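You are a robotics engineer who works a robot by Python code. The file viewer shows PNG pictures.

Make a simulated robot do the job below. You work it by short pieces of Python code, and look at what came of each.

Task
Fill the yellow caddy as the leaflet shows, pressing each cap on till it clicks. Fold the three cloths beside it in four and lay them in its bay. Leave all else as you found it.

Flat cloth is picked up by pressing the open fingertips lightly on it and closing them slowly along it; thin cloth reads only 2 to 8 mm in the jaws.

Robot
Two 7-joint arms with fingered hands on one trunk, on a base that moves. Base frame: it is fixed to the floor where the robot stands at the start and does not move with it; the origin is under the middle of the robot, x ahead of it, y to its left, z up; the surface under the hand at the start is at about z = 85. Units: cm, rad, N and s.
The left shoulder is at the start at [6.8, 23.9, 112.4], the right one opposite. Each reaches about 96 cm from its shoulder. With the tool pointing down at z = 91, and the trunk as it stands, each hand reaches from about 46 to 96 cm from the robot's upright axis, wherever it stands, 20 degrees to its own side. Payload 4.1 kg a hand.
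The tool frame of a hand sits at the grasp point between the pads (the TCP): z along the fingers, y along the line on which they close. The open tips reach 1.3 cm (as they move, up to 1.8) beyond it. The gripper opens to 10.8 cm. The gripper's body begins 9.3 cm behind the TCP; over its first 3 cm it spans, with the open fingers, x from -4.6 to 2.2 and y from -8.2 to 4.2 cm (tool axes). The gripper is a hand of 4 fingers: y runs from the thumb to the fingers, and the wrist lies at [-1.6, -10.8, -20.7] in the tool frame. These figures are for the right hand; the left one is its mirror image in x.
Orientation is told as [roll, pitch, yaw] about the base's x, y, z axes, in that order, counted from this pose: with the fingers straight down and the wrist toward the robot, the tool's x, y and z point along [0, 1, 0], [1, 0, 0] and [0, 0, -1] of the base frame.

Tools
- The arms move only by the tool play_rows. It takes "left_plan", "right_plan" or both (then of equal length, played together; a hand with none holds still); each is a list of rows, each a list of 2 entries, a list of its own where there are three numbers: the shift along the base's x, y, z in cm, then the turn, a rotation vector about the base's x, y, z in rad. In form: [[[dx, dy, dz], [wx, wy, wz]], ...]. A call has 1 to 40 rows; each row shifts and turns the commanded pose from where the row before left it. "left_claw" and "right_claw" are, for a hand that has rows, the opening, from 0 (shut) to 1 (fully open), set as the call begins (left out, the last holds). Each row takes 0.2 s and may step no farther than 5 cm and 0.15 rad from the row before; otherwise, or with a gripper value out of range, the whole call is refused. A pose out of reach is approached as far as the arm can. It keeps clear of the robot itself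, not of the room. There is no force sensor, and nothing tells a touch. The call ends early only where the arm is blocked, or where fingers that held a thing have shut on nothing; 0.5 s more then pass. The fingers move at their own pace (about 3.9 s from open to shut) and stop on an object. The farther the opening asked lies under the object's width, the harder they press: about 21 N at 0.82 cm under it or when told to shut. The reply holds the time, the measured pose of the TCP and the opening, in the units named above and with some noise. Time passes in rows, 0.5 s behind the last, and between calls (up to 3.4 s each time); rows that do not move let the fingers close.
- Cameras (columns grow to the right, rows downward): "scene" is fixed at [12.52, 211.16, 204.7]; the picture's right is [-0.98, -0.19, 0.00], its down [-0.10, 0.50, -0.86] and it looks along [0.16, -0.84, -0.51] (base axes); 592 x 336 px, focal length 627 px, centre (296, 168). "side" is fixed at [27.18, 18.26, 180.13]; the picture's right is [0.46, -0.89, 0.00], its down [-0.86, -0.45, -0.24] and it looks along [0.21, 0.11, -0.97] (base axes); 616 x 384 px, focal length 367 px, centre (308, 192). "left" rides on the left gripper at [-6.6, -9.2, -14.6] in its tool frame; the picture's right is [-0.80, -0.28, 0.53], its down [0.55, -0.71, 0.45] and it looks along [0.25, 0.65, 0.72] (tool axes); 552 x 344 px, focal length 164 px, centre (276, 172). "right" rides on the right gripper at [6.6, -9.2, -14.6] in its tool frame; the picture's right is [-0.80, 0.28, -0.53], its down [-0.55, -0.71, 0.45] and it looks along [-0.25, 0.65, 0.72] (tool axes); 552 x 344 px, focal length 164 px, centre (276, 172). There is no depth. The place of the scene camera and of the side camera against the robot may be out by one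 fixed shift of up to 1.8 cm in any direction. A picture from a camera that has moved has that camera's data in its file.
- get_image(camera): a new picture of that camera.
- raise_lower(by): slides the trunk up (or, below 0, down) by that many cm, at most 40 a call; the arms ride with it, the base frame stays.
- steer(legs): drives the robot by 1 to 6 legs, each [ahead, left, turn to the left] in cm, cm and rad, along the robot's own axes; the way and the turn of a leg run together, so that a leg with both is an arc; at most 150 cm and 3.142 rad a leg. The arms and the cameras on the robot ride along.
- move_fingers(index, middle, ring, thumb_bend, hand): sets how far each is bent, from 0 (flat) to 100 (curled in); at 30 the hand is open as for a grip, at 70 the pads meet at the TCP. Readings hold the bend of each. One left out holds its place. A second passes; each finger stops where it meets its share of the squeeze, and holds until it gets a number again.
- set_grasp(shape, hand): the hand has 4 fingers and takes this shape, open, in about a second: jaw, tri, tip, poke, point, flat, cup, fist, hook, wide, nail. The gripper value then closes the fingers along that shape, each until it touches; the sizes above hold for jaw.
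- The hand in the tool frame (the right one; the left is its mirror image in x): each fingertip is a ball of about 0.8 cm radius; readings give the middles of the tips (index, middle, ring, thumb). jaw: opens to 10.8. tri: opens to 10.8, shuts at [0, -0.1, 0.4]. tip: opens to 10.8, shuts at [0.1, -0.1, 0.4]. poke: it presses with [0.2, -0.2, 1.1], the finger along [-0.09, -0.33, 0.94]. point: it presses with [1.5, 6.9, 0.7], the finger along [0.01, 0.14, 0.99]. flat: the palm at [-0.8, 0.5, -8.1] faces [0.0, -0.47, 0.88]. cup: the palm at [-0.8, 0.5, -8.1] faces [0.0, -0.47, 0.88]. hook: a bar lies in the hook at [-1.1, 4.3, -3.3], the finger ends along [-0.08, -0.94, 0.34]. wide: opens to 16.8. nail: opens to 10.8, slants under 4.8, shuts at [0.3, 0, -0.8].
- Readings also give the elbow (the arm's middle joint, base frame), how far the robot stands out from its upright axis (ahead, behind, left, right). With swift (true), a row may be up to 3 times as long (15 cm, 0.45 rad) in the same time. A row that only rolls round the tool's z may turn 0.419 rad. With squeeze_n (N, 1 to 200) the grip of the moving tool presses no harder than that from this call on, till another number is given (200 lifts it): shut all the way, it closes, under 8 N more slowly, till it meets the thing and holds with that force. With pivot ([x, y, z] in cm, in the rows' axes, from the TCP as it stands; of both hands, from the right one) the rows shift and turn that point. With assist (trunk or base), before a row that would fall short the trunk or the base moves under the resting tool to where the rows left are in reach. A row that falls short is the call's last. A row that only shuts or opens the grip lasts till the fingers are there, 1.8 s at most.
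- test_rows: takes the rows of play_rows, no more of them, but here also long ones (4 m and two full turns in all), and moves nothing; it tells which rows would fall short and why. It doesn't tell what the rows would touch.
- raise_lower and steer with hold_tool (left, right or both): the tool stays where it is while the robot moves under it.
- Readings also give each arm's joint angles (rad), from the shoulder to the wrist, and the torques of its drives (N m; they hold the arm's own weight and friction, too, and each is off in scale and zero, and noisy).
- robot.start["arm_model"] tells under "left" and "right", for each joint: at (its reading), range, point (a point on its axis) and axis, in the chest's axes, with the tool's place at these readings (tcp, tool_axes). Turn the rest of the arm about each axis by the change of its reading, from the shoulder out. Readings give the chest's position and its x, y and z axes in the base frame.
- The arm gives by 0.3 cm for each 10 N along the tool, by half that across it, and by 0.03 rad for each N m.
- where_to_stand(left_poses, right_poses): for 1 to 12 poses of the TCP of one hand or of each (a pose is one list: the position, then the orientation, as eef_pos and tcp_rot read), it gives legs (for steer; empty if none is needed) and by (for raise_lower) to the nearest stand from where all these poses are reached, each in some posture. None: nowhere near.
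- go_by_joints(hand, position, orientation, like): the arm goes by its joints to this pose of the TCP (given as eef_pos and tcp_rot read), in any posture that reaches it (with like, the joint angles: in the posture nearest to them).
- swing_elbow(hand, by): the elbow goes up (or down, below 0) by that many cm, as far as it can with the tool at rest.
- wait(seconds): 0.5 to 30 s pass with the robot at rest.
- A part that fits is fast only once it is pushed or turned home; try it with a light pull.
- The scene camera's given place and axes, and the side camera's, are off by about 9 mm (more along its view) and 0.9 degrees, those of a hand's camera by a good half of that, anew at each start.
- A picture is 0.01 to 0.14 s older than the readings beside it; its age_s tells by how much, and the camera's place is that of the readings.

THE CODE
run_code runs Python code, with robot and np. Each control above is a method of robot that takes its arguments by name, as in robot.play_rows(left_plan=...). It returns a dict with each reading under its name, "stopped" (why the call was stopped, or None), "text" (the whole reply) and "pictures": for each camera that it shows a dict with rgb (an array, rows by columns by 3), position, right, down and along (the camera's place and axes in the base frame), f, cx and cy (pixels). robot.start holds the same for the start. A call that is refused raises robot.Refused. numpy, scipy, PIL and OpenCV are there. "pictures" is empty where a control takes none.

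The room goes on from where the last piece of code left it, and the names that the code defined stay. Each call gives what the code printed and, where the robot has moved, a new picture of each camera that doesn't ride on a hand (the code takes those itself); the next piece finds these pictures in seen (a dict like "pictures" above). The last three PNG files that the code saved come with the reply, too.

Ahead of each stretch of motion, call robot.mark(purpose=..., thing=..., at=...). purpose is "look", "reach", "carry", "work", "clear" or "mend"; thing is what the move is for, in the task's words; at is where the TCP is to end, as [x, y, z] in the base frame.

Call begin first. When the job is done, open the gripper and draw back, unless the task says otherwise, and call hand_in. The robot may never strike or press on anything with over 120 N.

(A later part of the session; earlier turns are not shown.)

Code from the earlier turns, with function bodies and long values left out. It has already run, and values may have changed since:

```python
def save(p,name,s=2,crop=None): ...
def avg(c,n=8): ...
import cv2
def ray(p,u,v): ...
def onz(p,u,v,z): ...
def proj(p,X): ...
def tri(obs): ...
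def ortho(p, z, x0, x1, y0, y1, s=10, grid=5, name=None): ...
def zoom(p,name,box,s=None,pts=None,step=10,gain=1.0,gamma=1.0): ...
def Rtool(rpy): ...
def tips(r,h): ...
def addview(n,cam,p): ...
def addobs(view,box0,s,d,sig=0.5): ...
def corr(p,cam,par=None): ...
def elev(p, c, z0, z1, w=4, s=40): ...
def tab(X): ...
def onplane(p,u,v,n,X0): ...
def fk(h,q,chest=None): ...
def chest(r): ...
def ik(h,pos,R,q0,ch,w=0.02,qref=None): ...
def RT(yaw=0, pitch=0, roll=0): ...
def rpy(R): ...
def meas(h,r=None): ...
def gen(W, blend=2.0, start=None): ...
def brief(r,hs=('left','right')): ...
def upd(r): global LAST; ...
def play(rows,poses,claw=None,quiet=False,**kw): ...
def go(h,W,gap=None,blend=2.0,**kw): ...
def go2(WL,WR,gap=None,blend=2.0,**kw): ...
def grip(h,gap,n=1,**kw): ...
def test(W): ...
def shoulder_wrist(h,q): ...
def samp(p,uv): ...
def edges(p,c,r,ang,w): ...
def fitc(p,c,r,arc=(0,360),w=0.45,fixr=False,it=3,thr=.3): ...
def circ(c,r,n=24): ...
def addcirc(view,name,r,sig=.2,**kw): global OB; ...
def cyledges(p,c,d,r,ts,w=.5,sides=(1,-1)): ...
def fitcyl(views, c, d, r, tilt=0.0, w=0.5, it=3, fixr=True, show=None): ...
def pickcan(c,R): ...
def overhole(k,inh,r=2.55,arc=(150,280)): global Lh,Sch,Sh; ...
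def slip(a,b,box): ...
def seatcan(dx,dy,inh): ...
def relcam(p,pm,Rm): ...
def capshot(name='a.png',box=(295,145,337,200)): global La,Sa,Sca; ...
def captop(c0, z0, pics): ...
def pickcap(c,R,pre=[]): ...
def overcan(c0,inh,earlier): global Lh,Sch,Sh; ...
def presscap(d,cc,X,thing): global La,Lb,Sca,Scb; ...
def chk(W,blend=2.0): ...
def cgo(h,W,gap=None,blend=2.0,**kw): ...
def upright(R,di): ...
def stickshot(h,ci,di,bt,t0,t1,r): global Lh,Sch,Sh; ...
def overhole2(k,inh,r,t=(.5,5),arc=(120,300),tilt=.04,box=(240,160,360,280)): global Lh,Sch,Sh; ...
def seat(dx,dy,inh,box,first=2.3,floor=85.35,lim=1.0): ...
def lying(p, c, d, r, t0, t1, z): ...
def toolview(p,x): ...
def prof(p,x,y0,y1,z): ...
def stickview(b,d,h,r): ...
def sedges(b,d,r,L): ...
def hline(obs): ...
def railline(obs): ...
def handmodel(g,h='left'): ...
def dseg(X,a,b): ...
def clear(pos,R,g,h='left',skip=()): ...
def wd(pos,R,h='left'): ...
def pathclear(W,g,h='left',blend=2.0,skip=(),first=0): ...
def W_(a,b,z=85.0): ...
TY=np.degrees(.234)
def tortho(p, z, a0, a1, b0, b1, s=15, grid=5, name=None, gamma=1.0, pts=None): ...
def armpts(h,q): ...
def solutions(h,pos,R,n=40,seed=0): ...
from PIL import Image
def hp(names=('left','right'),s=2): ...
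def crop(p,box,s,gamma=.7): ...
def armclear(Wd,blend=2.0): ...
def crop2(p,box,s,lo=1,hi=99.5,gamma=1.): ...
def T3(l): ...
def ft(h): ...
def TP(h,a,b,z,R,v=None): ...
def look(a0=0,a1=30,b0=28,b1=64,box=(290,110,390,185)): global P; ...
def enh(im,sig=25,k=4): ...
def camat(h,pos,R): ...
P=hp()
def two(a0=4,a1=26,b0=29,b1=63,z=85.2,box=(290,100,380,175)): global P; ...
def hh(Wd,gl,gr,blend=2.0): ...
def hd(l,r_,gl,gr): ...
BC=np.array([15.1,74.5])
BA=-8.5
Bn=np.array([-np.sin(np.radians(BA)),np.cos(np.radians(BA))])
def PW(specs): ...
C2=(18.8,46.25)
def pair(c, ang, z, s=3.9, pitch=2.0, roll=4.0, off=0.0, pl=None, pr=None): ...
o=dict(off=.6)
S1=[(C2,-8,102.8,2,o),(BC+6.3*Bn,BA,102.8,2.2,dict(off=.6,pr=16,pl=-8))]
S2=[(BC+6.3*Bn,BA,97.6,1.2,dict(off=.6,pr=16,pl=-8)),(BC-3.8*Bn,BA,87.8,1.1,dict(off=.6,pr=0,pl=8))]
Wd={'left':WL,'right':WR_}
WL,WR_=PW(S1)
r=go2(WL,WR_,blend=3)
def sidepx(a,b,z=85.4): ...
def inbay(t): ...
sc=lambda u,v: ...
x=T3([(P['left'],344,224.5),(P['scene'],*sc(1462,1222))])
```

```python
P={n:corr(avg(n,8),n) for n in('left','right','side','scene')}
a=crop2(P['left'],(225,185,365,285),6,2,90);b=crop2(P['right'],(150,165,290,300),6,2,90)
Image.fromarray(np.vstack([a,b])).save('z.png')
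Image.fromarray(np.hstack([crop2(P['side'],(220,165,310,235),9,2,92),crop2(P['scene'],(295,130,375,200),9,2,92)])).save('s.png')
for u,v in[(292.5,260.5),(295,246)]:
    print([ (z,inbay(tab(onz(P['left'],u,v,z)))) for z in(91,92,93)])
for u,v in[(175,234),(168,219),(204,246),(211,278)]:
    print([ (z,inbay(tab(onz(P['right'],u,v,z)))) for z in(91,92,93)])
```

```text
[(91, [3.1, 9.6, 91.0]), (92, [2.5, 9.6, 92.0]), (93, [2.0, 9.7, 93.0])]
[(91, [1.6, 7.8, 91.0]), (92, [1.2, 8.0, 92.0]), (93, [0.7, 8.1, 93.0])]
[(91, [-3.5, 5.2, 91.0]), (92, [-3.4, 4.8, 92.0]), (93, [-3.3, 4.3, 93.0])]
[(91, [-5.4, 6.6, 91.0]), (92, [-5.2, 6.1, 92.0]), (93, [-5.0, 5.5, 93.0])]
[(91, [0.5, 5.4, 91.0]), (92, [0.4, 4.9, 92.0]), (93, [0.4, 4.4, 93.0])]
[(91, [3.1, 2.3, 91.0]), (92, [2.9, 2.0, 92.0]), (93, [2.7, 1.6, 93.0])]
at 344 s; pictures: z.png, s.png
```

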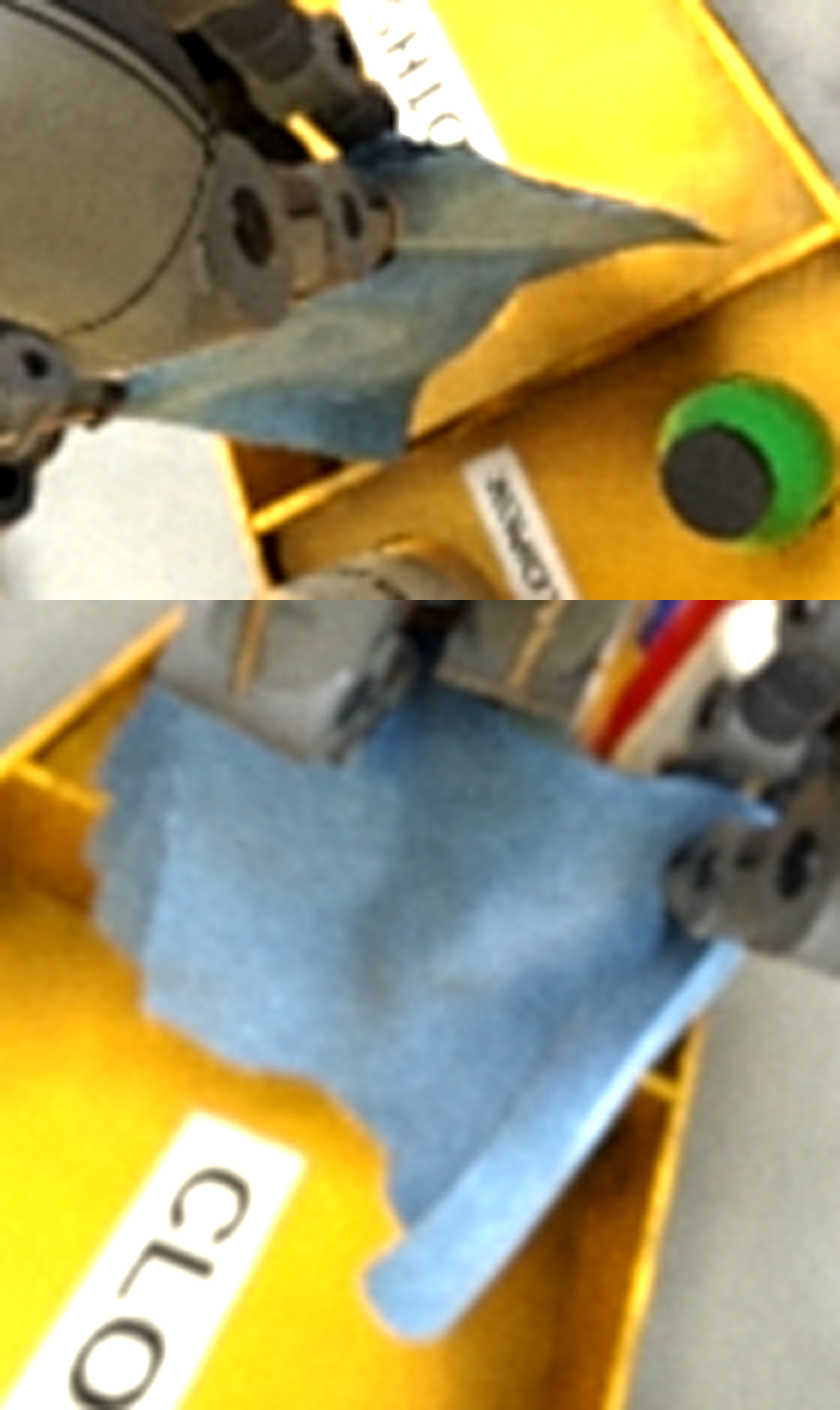

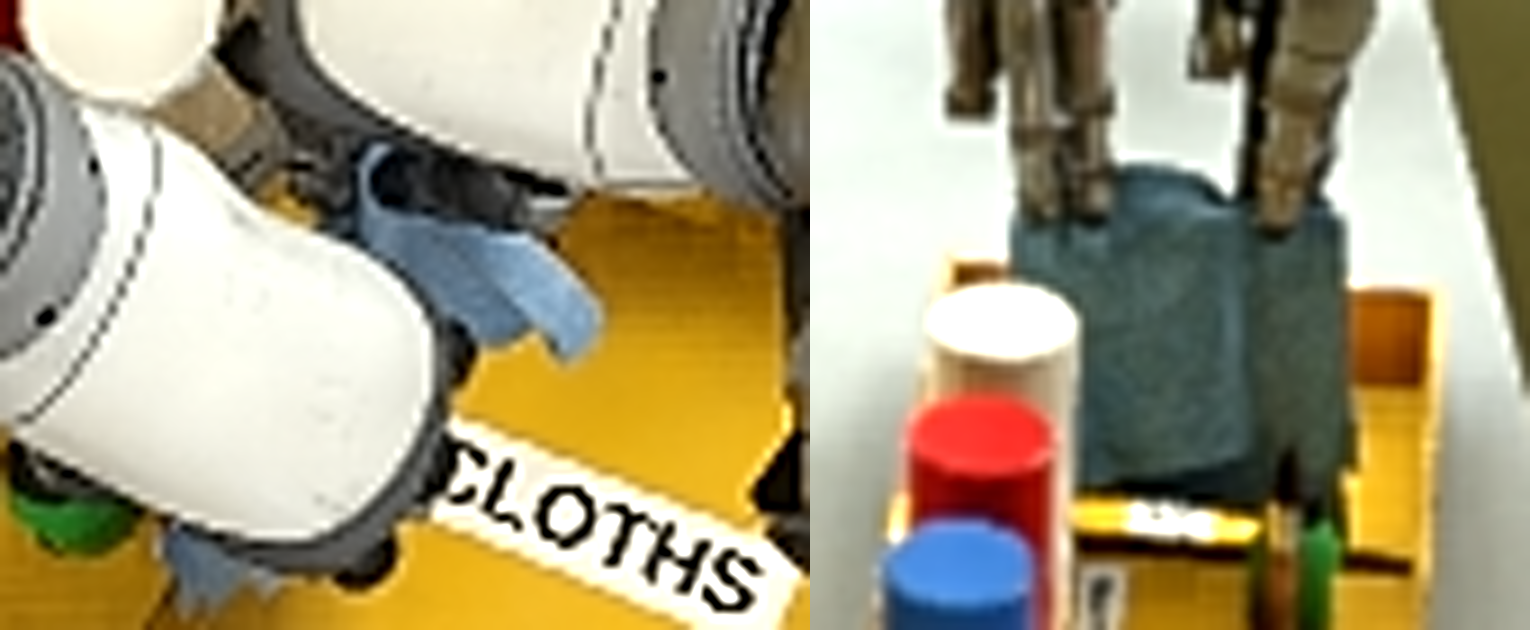

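```python
for pl,pr in((0,0),(0,8),(-8,8),(-8,14),(5,8)):
  for n_,z in((3.6,88),(4.2,88),(4.2,88.6)):
    l,r_=pair(BC+n_*Bn,BA,z,pl=pl,pr=pr,off=.6);print(pl,pr,n_,z,clear(*l,2.5,'left'),clear(*r_,2.5,'right'))
```

```text
0 0 3.6 88 (np.float64(2.62), 'rim') (np.float64(0.81), 'rim')
0 0 4.2 88 (np.float64(2.02), 'rim') (np.float64(0.28), 'rim')
0 0 4.2 88.6 (np.float64(2.1), 'rim') (np.float64(0.28), 'rim')
0 8 3.6 88 (np.float64(2.62), 'rim') (np.float64(1.1), 'rim')
0 8 4.2 88 (np.float64(2.02), 'rim') (np.float64(0.5), 'rim')
0 8 4.2 88.6 (np.float64(2.1), 'rim') (np.float64(0.56), 'rim')
-8 8 3.6 88 (np.float64(2.95), 'rim') (np.float64(1.1), 'rim')
-8 8 4.2 88 (np.float64(2.35), 'rim') (np.float64(0.5), 'rim')
-8 8 4.2 88.6 (np.float64(2.47), 'rim') (np.float64(0.56), 'rim')
-8 14 3.6 88 (np.float64(2.95), 'rim') (np.float64(1.31), 'rim')
-8 14 4.2 88 (np.float64(2.35), 'rim') (np.float64(0.71), 'rim')
-8 14 4.2 88.6 (np.float64(2.47), 'rim') (np.float64(0.85), 'rim')
5 8 3.6 88 (np.float64(2.36), 'hBot') (np.float64(1.1), 'rim')
5 8 4.2 88 (np.float64(1.77), 'hBot') (np.float64(0.5), 'rim')
5 8 4.2 88.6 (np.float64(1.89), 'rim') (np.float64(0.56), 'rim')
at 344 s; pictures: none, as the robot has not moved
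```

```python
k=lambda pl,pr:dict(off=.6,pl=pl,pr=pr)
S=[(BC-13.5*Bn,BA,102.6,2.4,k(2,0)),(BC-14*Bn,BA,98.3,1.5,k(4,-4)),(BC-9.4*Bn,BA,97.6,1.5,k(6,-6)),(BC-3*Bn,BA,92.6,1.4,k(4,-2)),(BC+1.8*Bn,BA,91.3,1.2,k(0,8)),(BC+3.8*Bn,BA,88.4,.9,k(-4,14))]
WL,WR_=PW(S);Wd={'left':WL,'right':WR_}
armclear(Wd);pathclear(WL,.5,'left',first=2);pathclear(WR_,.5,'right',first=2);hh(Wd,.5,.5);assert chk(Wd)
robot.mark(purpose='carry',thing='blue cloth',at=W_(*(BC+3.8*Bn),88.4).round(1).tolist())
r=go2(WL,WR_)
two(2,28,58,90,85.5,box=(280,115,380,210))
print(tab(np.array(r['left_elbow'])),r['left_joint angles'],tab(np.array(r['right_elbow'])))
```

```text
left arm clearance (np.float64(5.0), 'hDev', 31) ik err 0.00 end q [ 0.84  1.22 -2.01  2.1  -0.01 -0.22  0.57] elbow [ 12. 112. 133.]
right arm clearance (np.float64(9.7), 'rimlevel', 31) ik err 0.00 end q [ 0.86  0.1  -1.48  1.42  1.14 -0.5  -0.28] elbow [  4.  34. 116.]
least clearance ((np.float64(3.6), 'hBot'), 31)
least clearance ((np.float64(2.09), 'rim'), 31)
hand to hand (1.8, 0)
left 31 rows; wrist distance 32.9..43.1 max step 2.33 0.020
right 31 rows; wrist distance 50.0..63.7 max step 2.33 0.041
in reach
31 rows
left pos [31.92 33.6  88.38] err [ 0.01 -0.08 -0.02] rot err [-0.12  0.21 -0.32] gap 0.0 bend [70.0, 71.0, 100.0, 68.0] elbow [23.6, 66.5, 133.0]
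right pos [39.77 35.47 88.34] err [ 0.19 -0.07 -0.06] rot err [-0.08  0.   -0.02] gap 0.0 bend [70.0, 71.0, 100.0, 67.0] elbow [34.5, -11.3, 116.2]
[ 11.24 112.1  133.  ] [0.805, 1.229, -1.969, 2.126, 0.101, -0.25, 0.443] [  3.8   33.89 116.2 ]
at 351 s; pictures: scene, side, left.png, right.png, o.png
```

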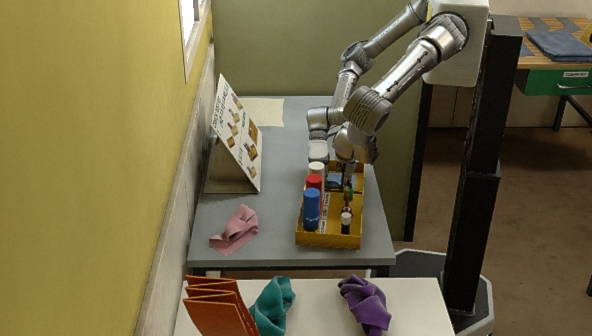

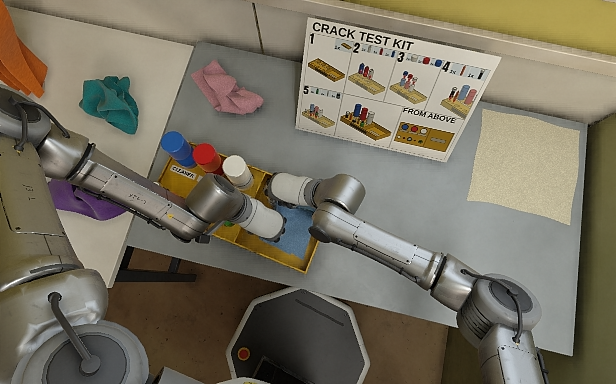

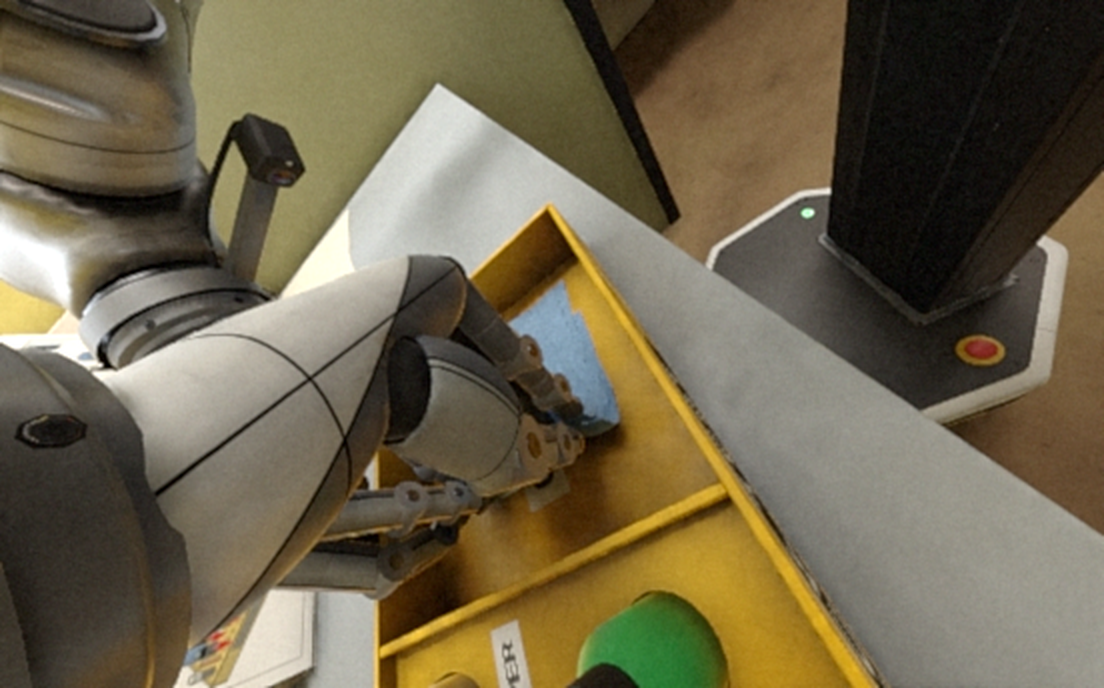

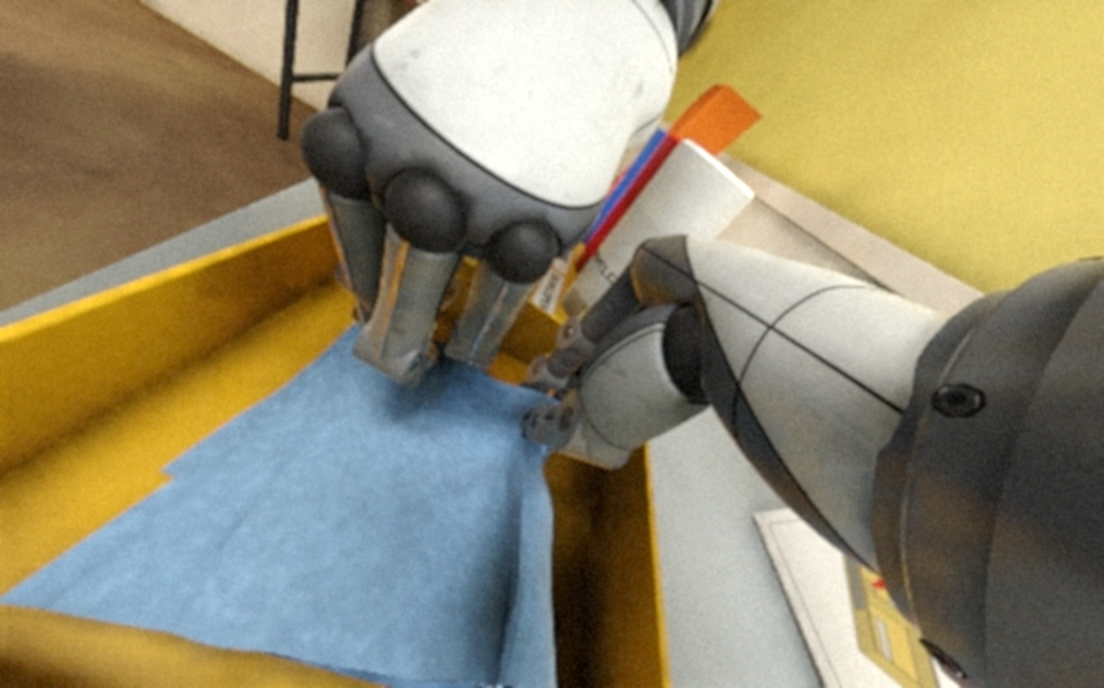

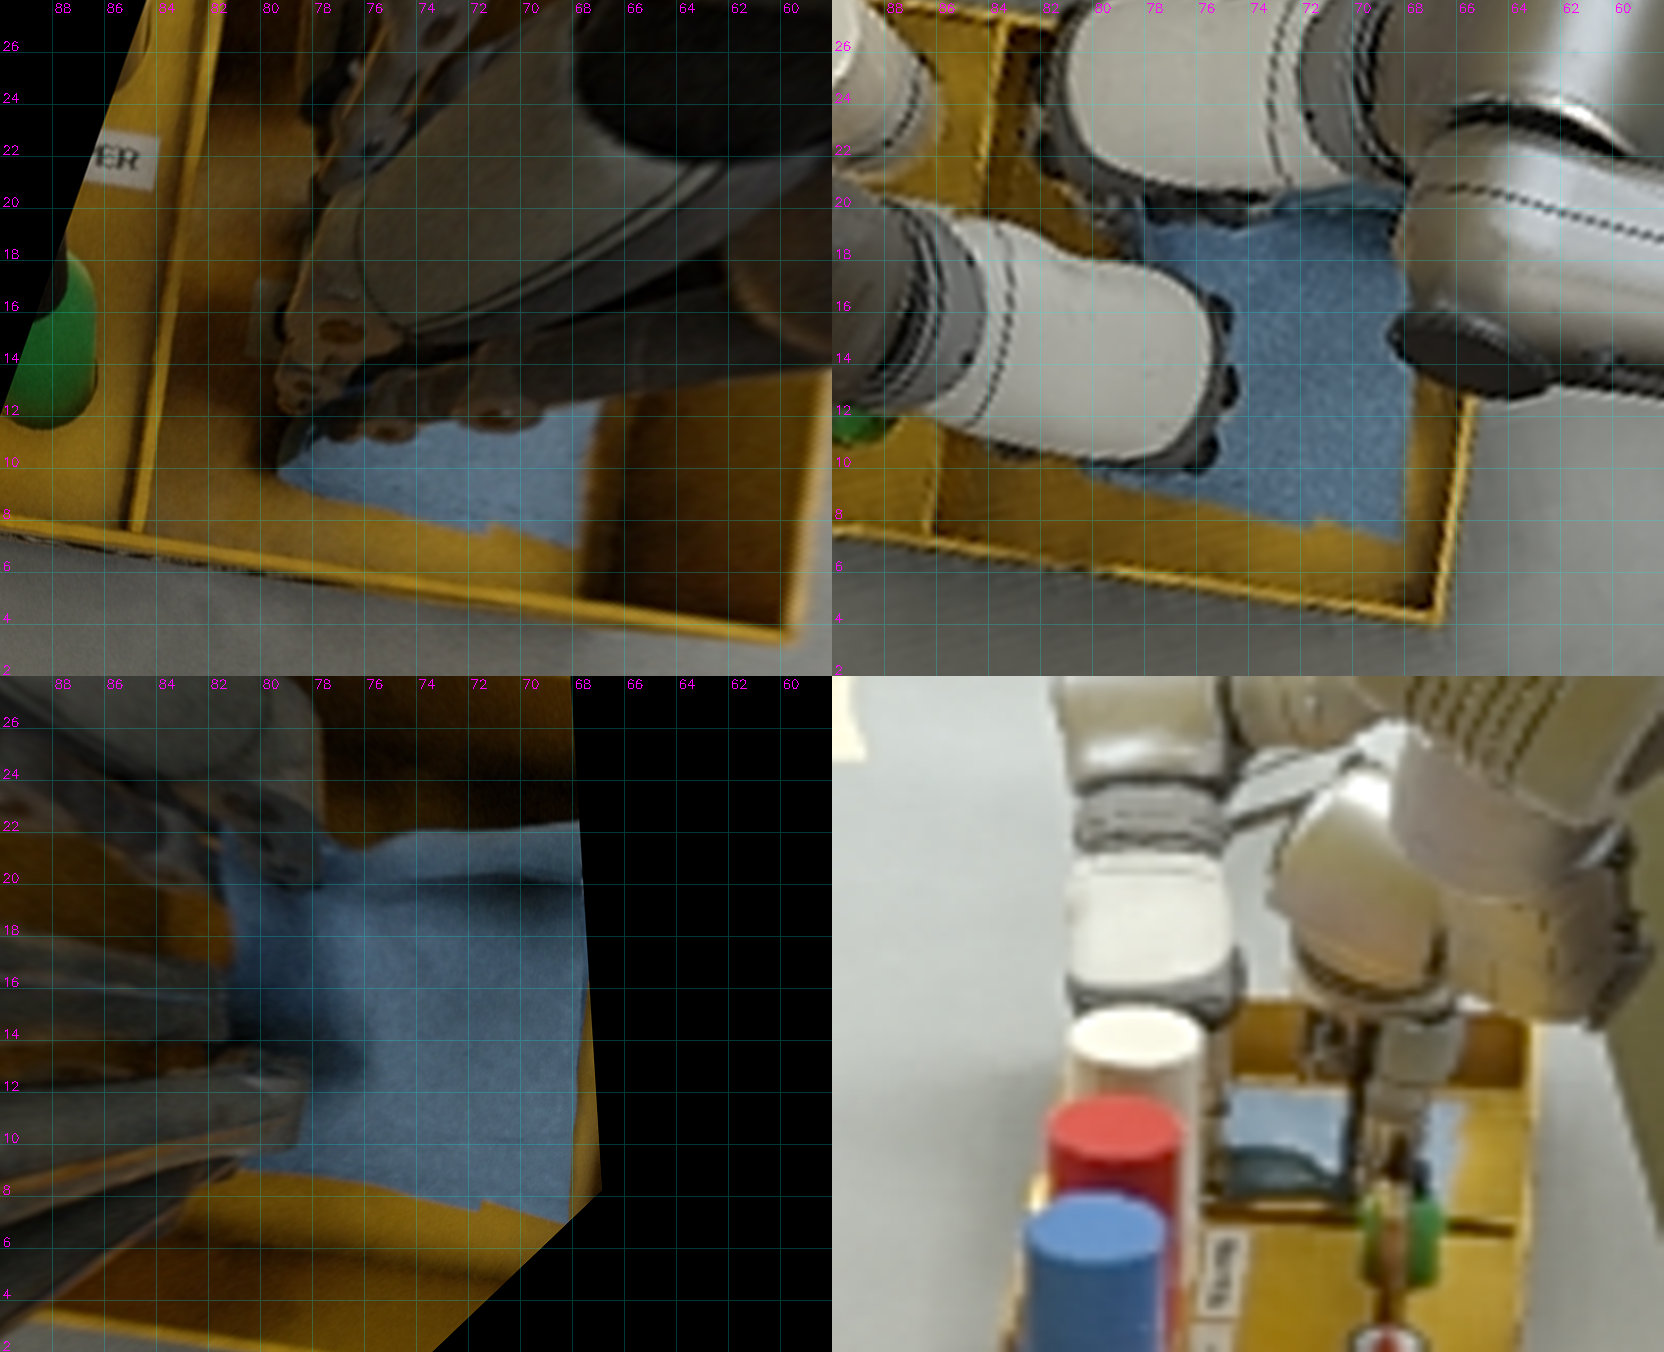

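```python
robot.mark(purpose='clear',thing='blue cloth',at=W_(*(BC+2*Bn),97).round(1).tolist())
r=grip(['left','right'],2.5,1)
S=[(BC+3.8*Bn,BA,92.5,1.3,k(-4,14)),(BC+1.5*Bn,BA,97,1.8,dict(off=.6,pl=0,pr=8,s=4.5))]
WL,WR_=PW(S);Wd={'left':WL,'right':WR_};pathclear(WR_,2.5,'right');pathclear(WL,2.5,'left')
r=go2(WL,WR_,blend=1.5)
two(2,28,58,90,85.7,box=(280,115,380,210))
```

```text
1 rows
left pos [31.92 33.6  88.4 ] err [ 0.01 -0.08 -0.  ] rot err [-0.24  0.2  -0.26] gap 2.37 bend [60.0, 61.0, 95.0, 62.0] elbow [23.6, 66.5, 133.0]
right pos [39.78 35.47 88.32] err [ 0.2  -0.07 -0.08] rot err [-0.19 -0.01 -0.02] gap 2.55 bend [61.0, 60.0, 95.0, 60.0] elbow [34.5, -11.3, 116.2]
least clearance ((np.float64(1.17), 'rim'), 0)
least clearance ((np.float64(2.63), 'rim'), 0)
8 rows
left pos [31.51 31.26 97.03] err [-0.   -0.07  0.03] rot err [ 0.15  0.23 -0.22] gap 2.37 bend [60.0, 61.0, 95.0, 62.0] elbow [23.3, 67.7, 138.7]
right pos [40.49 33.22 96.97] err [ 0.11 -0.08 -0.03] rot err [ 0.1  -0.21 -0.23] gap 2.55 bend [61.0, 60.0, 95.0, 60.0] elbow [37.7, -13.8, 119.9]
at 354 s; pictures: scene, side, left.png, right.png, o.png
```

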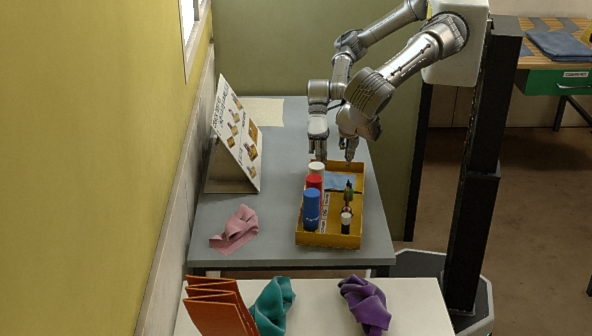

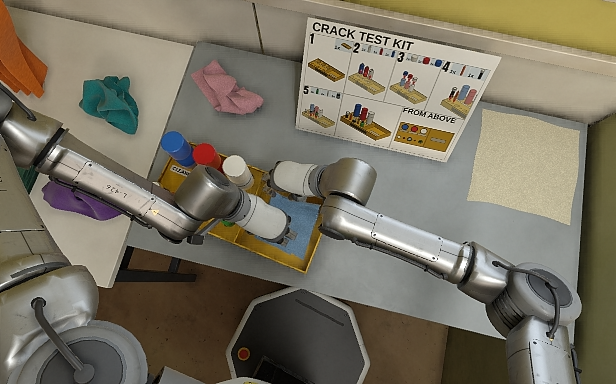

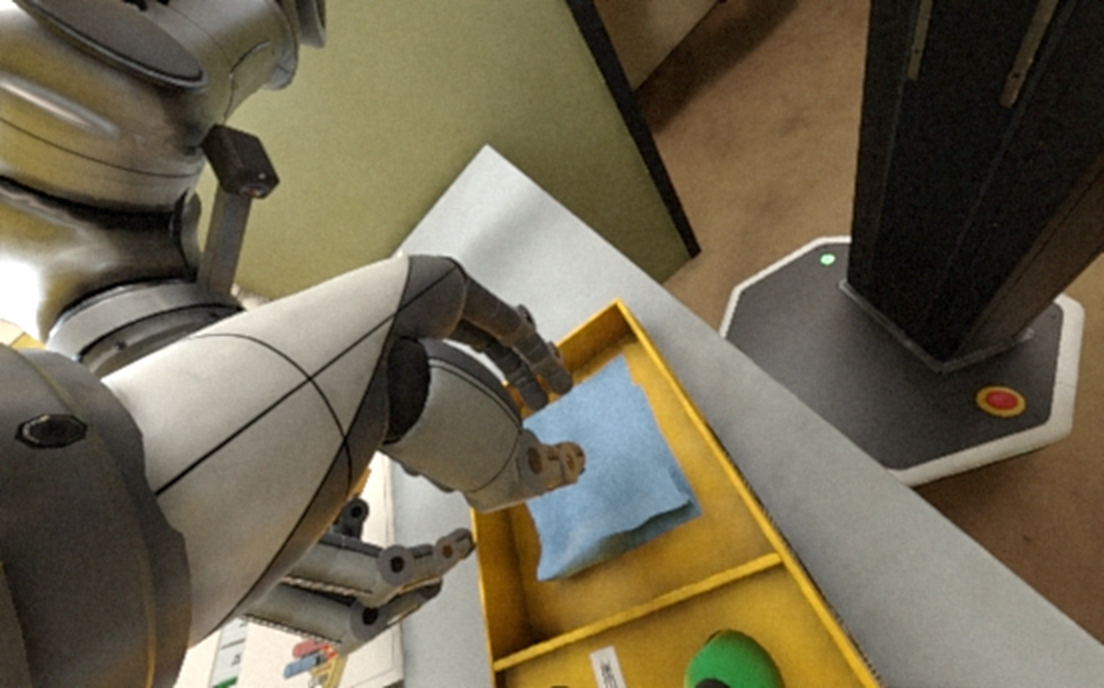

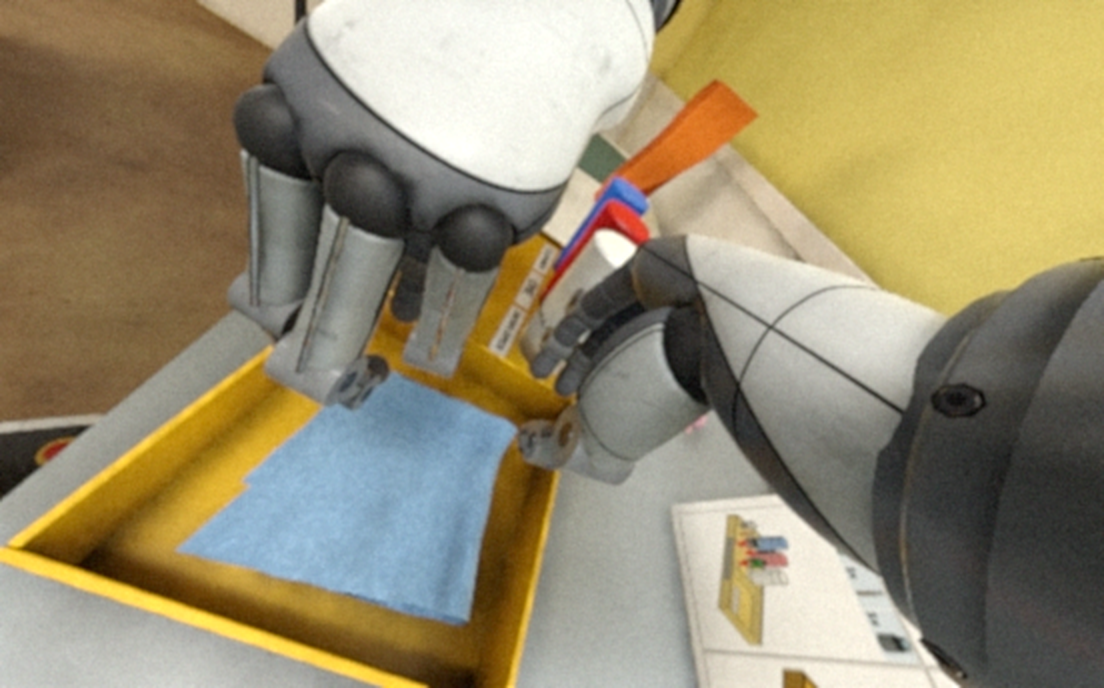

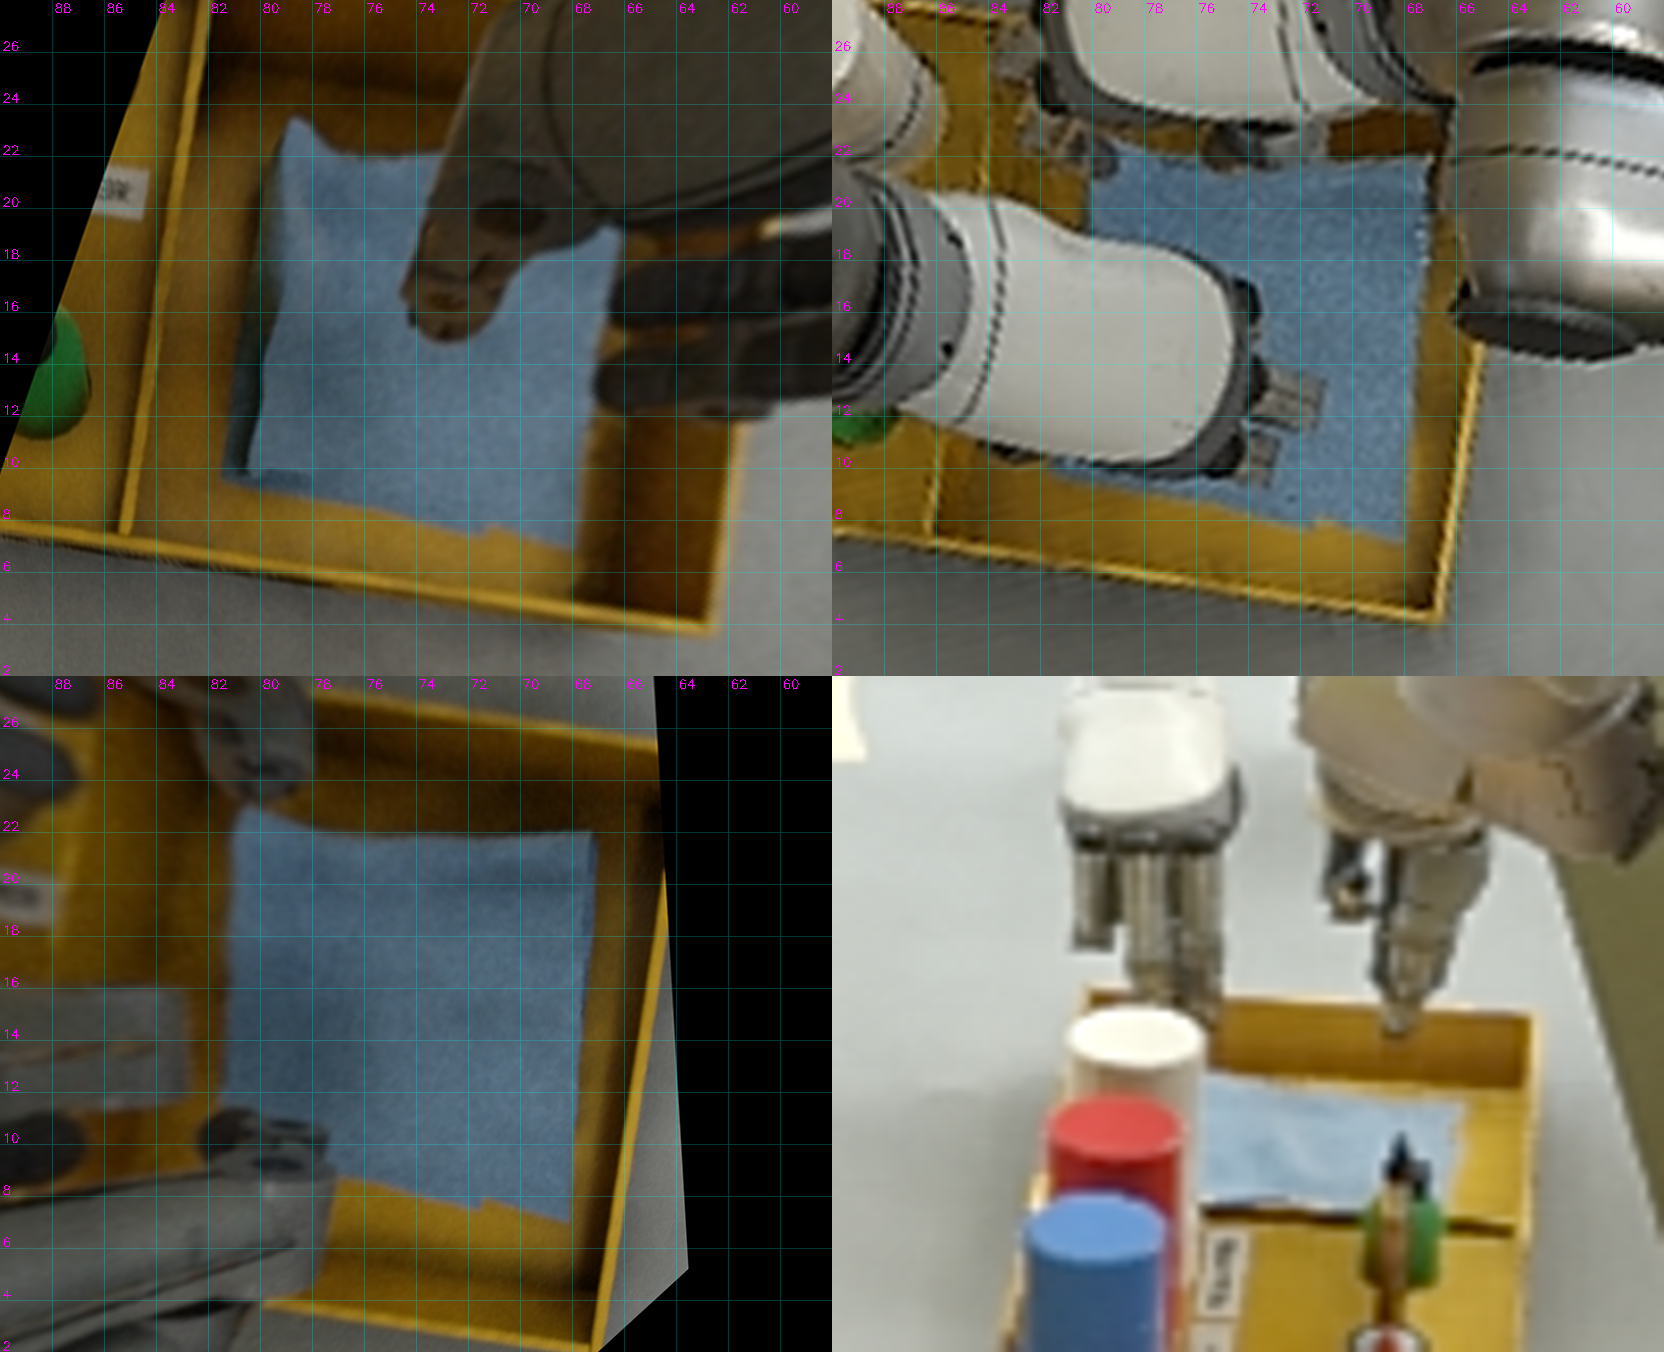

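```python
tortho(P['side'],85.1,28,64,-2,34,26,2,'t_side.png')
def outline(p,box,z=85.1,kind='cream',s=10):
    a0,a1,b0,b1=box;im=tortho(p,z,a0,a1,b0,b1,s,0).astype(np.float32);im=cv2.GaussianBlur(im,(0,0),1.5);R_,G_,B2=im[...,0],im[...,1],im[...,2];S_=R_+G_+B2+1
    f={'cream':(R_-B2)/S_,'blue':(B2-R_)/S_,'pink':(R_-G_)/S_}[kind]
    return f
f=outline(P['side'],(28,64,-2,34));print(np.percentile(f,[5,25,50,75,95]))
Rw=RT(TY,1.2)
AR=[(W_(24,66,97.5),RT(TY+70,3,3),2.5,.13),(W_(30,40,96),RT(TY+25,1.2),4,.13),(W_(40.3,24,90),Rw,3.5,.13)]
AL=[(W_(11,76.5,97.5),None,2.5,.13),(W_(12,75,97.5),RT(TY-45,1.2),4,.13),(W_(14,74,97.5),Rw,3.5,.13)]
Wd={'left':AL,'right':AR};armclear(Wd);hh(Wd,4,10.8);pathclear(AR,10.8,'right');pathclear(AL,4,'left');chk(Wd)
```

```text
[-0.    0.02  0.07  0.08  0.12]
left arm clearance (np.float64(12.1), 'hDev', 1) ik err 0.00 end q [ 0.25  0.9  -1.32  2.43 -0.23 -1.67  1.68] elbow [  1. 109. 116.]
right arm clearance (np.float64(8.1), 'partition', 14) ik err 0.00 end q [ 0.69  0.59 -0.96  1.26  0.53 -0.75  0.67] elbow [ -4.  16. 118.]
hand to hand (3.0, 0)
least clearance ((np.float64(1.28), 'hDev'), 0)
least clearance ((np.float64(6.86), 'rim'), 0)
left 20 rows; wrist distance 30.7..36.9 max step 0.36 0.127
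right 20 rows; wrist distance 52.9..65.5 max step 3.62 0.107
in reach
at 354 s; pictures: scene, side, t_side.png
```

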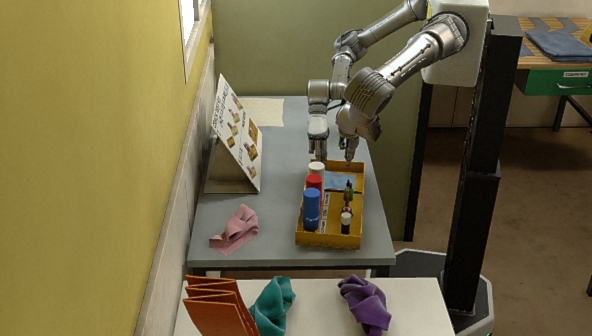

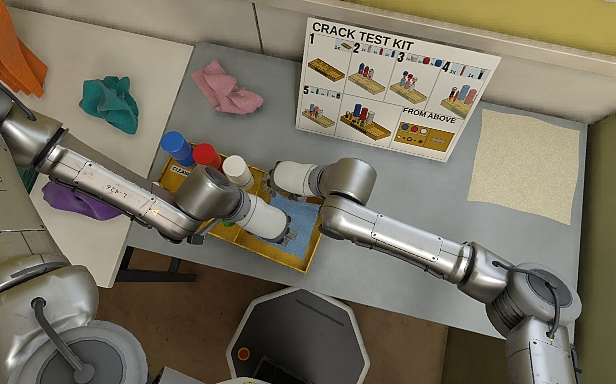

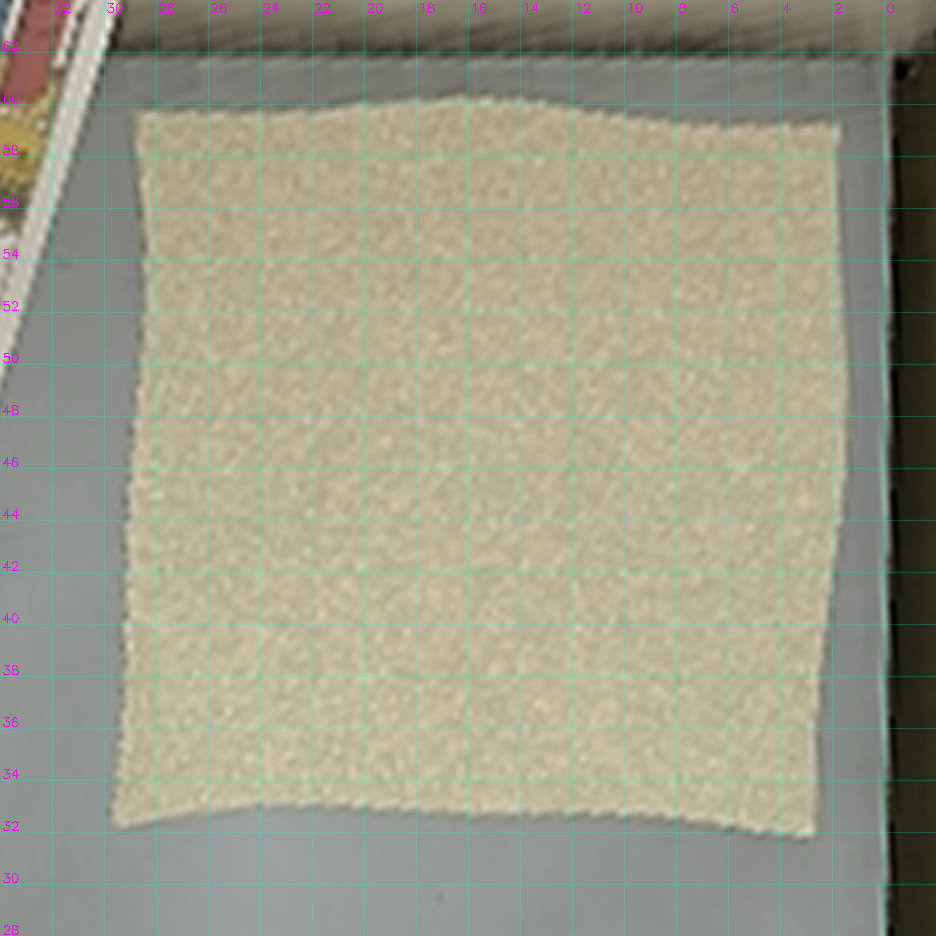

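```python
AR=[(W_(24,66,97.5),RT(TY+70,3,3),2.5,.13),(W_(31,40,95.5),RT(TY+25,1.2),4,.13),(W_(40.3,24,89),Rw,3.5,.13),(W_(40.3,24,86.05),Rw,.8)]
DR=[(W_(18.3,29,86.05),Rw,2.4),(W_(11.9,54.1,86.05),Rw,2.4)]
armclear({'right':AR+DR});pathclear(AR+DR,10.8,'right',first=2);hh({'right':AR+DR,'left':[(None,None,1)]*6},2.5,10.8);assert chk({'right':AR+DR})
robot.mark(purpose='reach',thing='cream cloth',at=W_(40.3,24,86.05).round(1).tolist())
r=go('right',AR,gap=10.8,squeeze_n=7)
print(tab(tips(r,'right')).round(2).tolist())
```

```text
right arm clearance (np.float64(7.7), 'partition', 30) ik err 0.00 end q [ 0.08  0.29 -1.15  1.87 -0.37 -1.26  1.03] elbow [-23.  29. 104.]
least clearance ((np.float64(2.52), 'leaflet'), 15)
hand to hand (3.0, 0)
right 43 rows; wrist distance 46.3..67.1 max step 3.95 0.116
in reach
23 rows
right pos [ 72.43 -12.55  86.19] err [ 0.13 -0.09  0.14] rot err [ 0.   -0.    0.11] gap 10.36 bend [30.0, 30.0, 95.0, 31.0] elbow [31.1, -28.7, 116.8]
[[46.64, 24.91, 86.02], [46.5, 23.0, 85.93], [39.63, 21.2, 92.17], [34.22, 23.04, 85.87]]
at 359 s; pictures: scene, side
```

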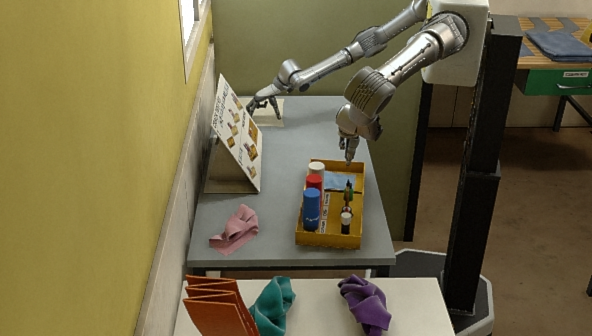

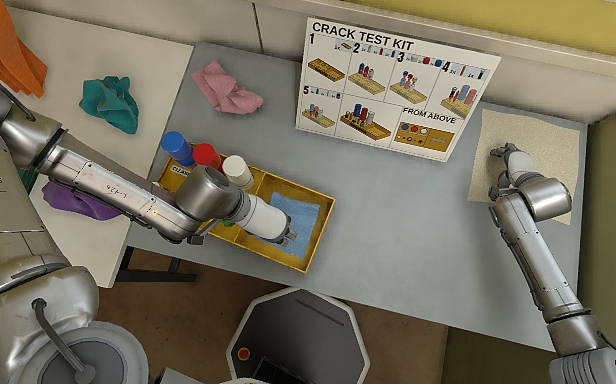

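```python
Rw2=RT(TY,1.5)
robot.mark(purpose='carry',thing='cream cloth',at=W_(11.9,54.1,86).round(1).tolist())
r=go('right',[(W_(39.3,24.2,85.97),Rw2,1),(W_(18.3,29,85.97),Rw2,2.2)])
print(tab(tips(r,'right')).round(2).tolist(),tab(np.array(r['right_elbow'])))
P['side']=corr(avg('side',3),'side');_=tortho(P['side'],85.1,0,64,-2,66,14,4,'t_side.png')
```

```text
13 rows
right pos [ 49.98 -12.79  86.2 ] err [ 0.24 -0.09  0.23] rot err [-0.15  0.15  0.11] gap 9.99 bend [30.0, 30.0, 95.0, 36.0] elbow [13.6, -38.4, 112.9]
[[24.75, 29.89, 86.04], [24.7, 27.91, 85.89], [17.72, 26.18, 92.19], [12.86, 28.16, 85.78]] [-22.81  12.38 112.9 ]
at 365 s; pictures: scene, side, t_side.png
```

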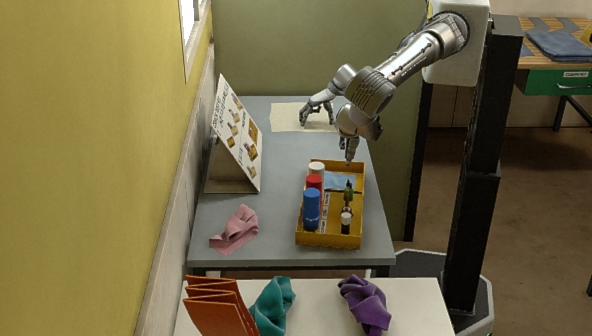

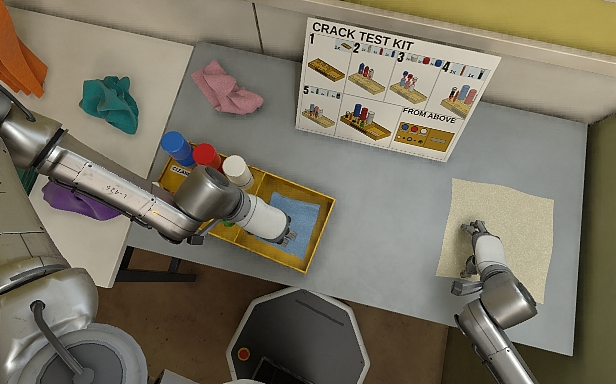

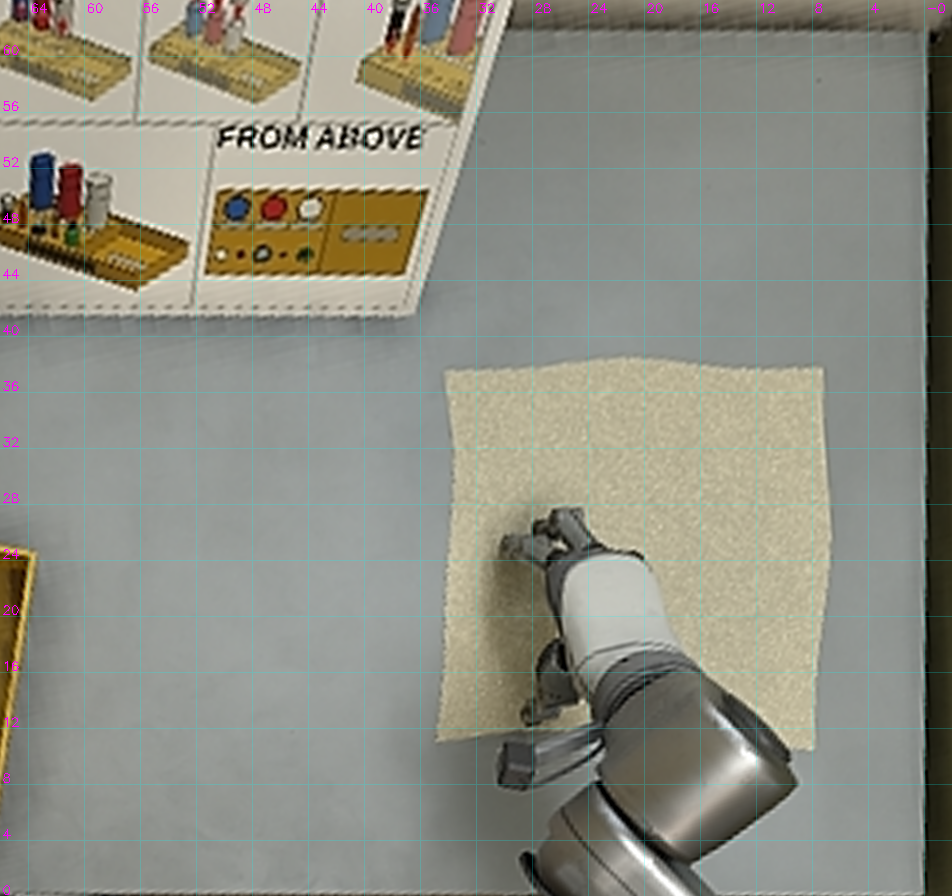

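```python
r=go('right',[(W_(12.0,54.0,85.99),Rw2,2.2)],quiet=True)
P['side']=corr(avg('side',3),'side');_=tortho(P['side'],85.1,0,36,28,64,26,2,'t0.png')
Rp=RT(TY,2)
AR=[(W_(12.0,54.0,89),Rw2,1.2),(W_(17.7,35,90),Rp,2.6),(W_(17.7,35,88.8),Rp,1)]
AL=[(None,None,1),(W_(16.5,59,95),RT(TY-15,2),2.6,.125),(W_(17.9,56.2,88.8),Rp,1.6)]
Wd={'left':AL,'right':AR};armclear(Wd);hh(Wd,4,10.8);pathclear(AL,4,'left');chk(Wd)
```

```text
left arm clearance (np.float64(4.8), 'hBrush', 20) ik err 0.00 end q [ 0.42  0.41 -1.36  1.88 -0.2  -1.63  1.7 ] elbow [  4.  91. 109.]
right arm clearance (np.float64(10.3), 'partition', 16) ik err 0.00 end q [ 0.17  0.65 -0.91  1.96 -0.01 -1.06  0.92] elbow [-23.  16. 110.]
hand to hand (3.4, 21)
least clearance ((np.float64(4.07), 'rim'), 11)
left 21 rows; wrist distance 35.5..47.7 max step 1.56 0.122
right 21 rows; wrist distance 44.2..47.1 max step 1.66 0.001
in reach
at 374 s; pictures: scene, side, t0.png
```

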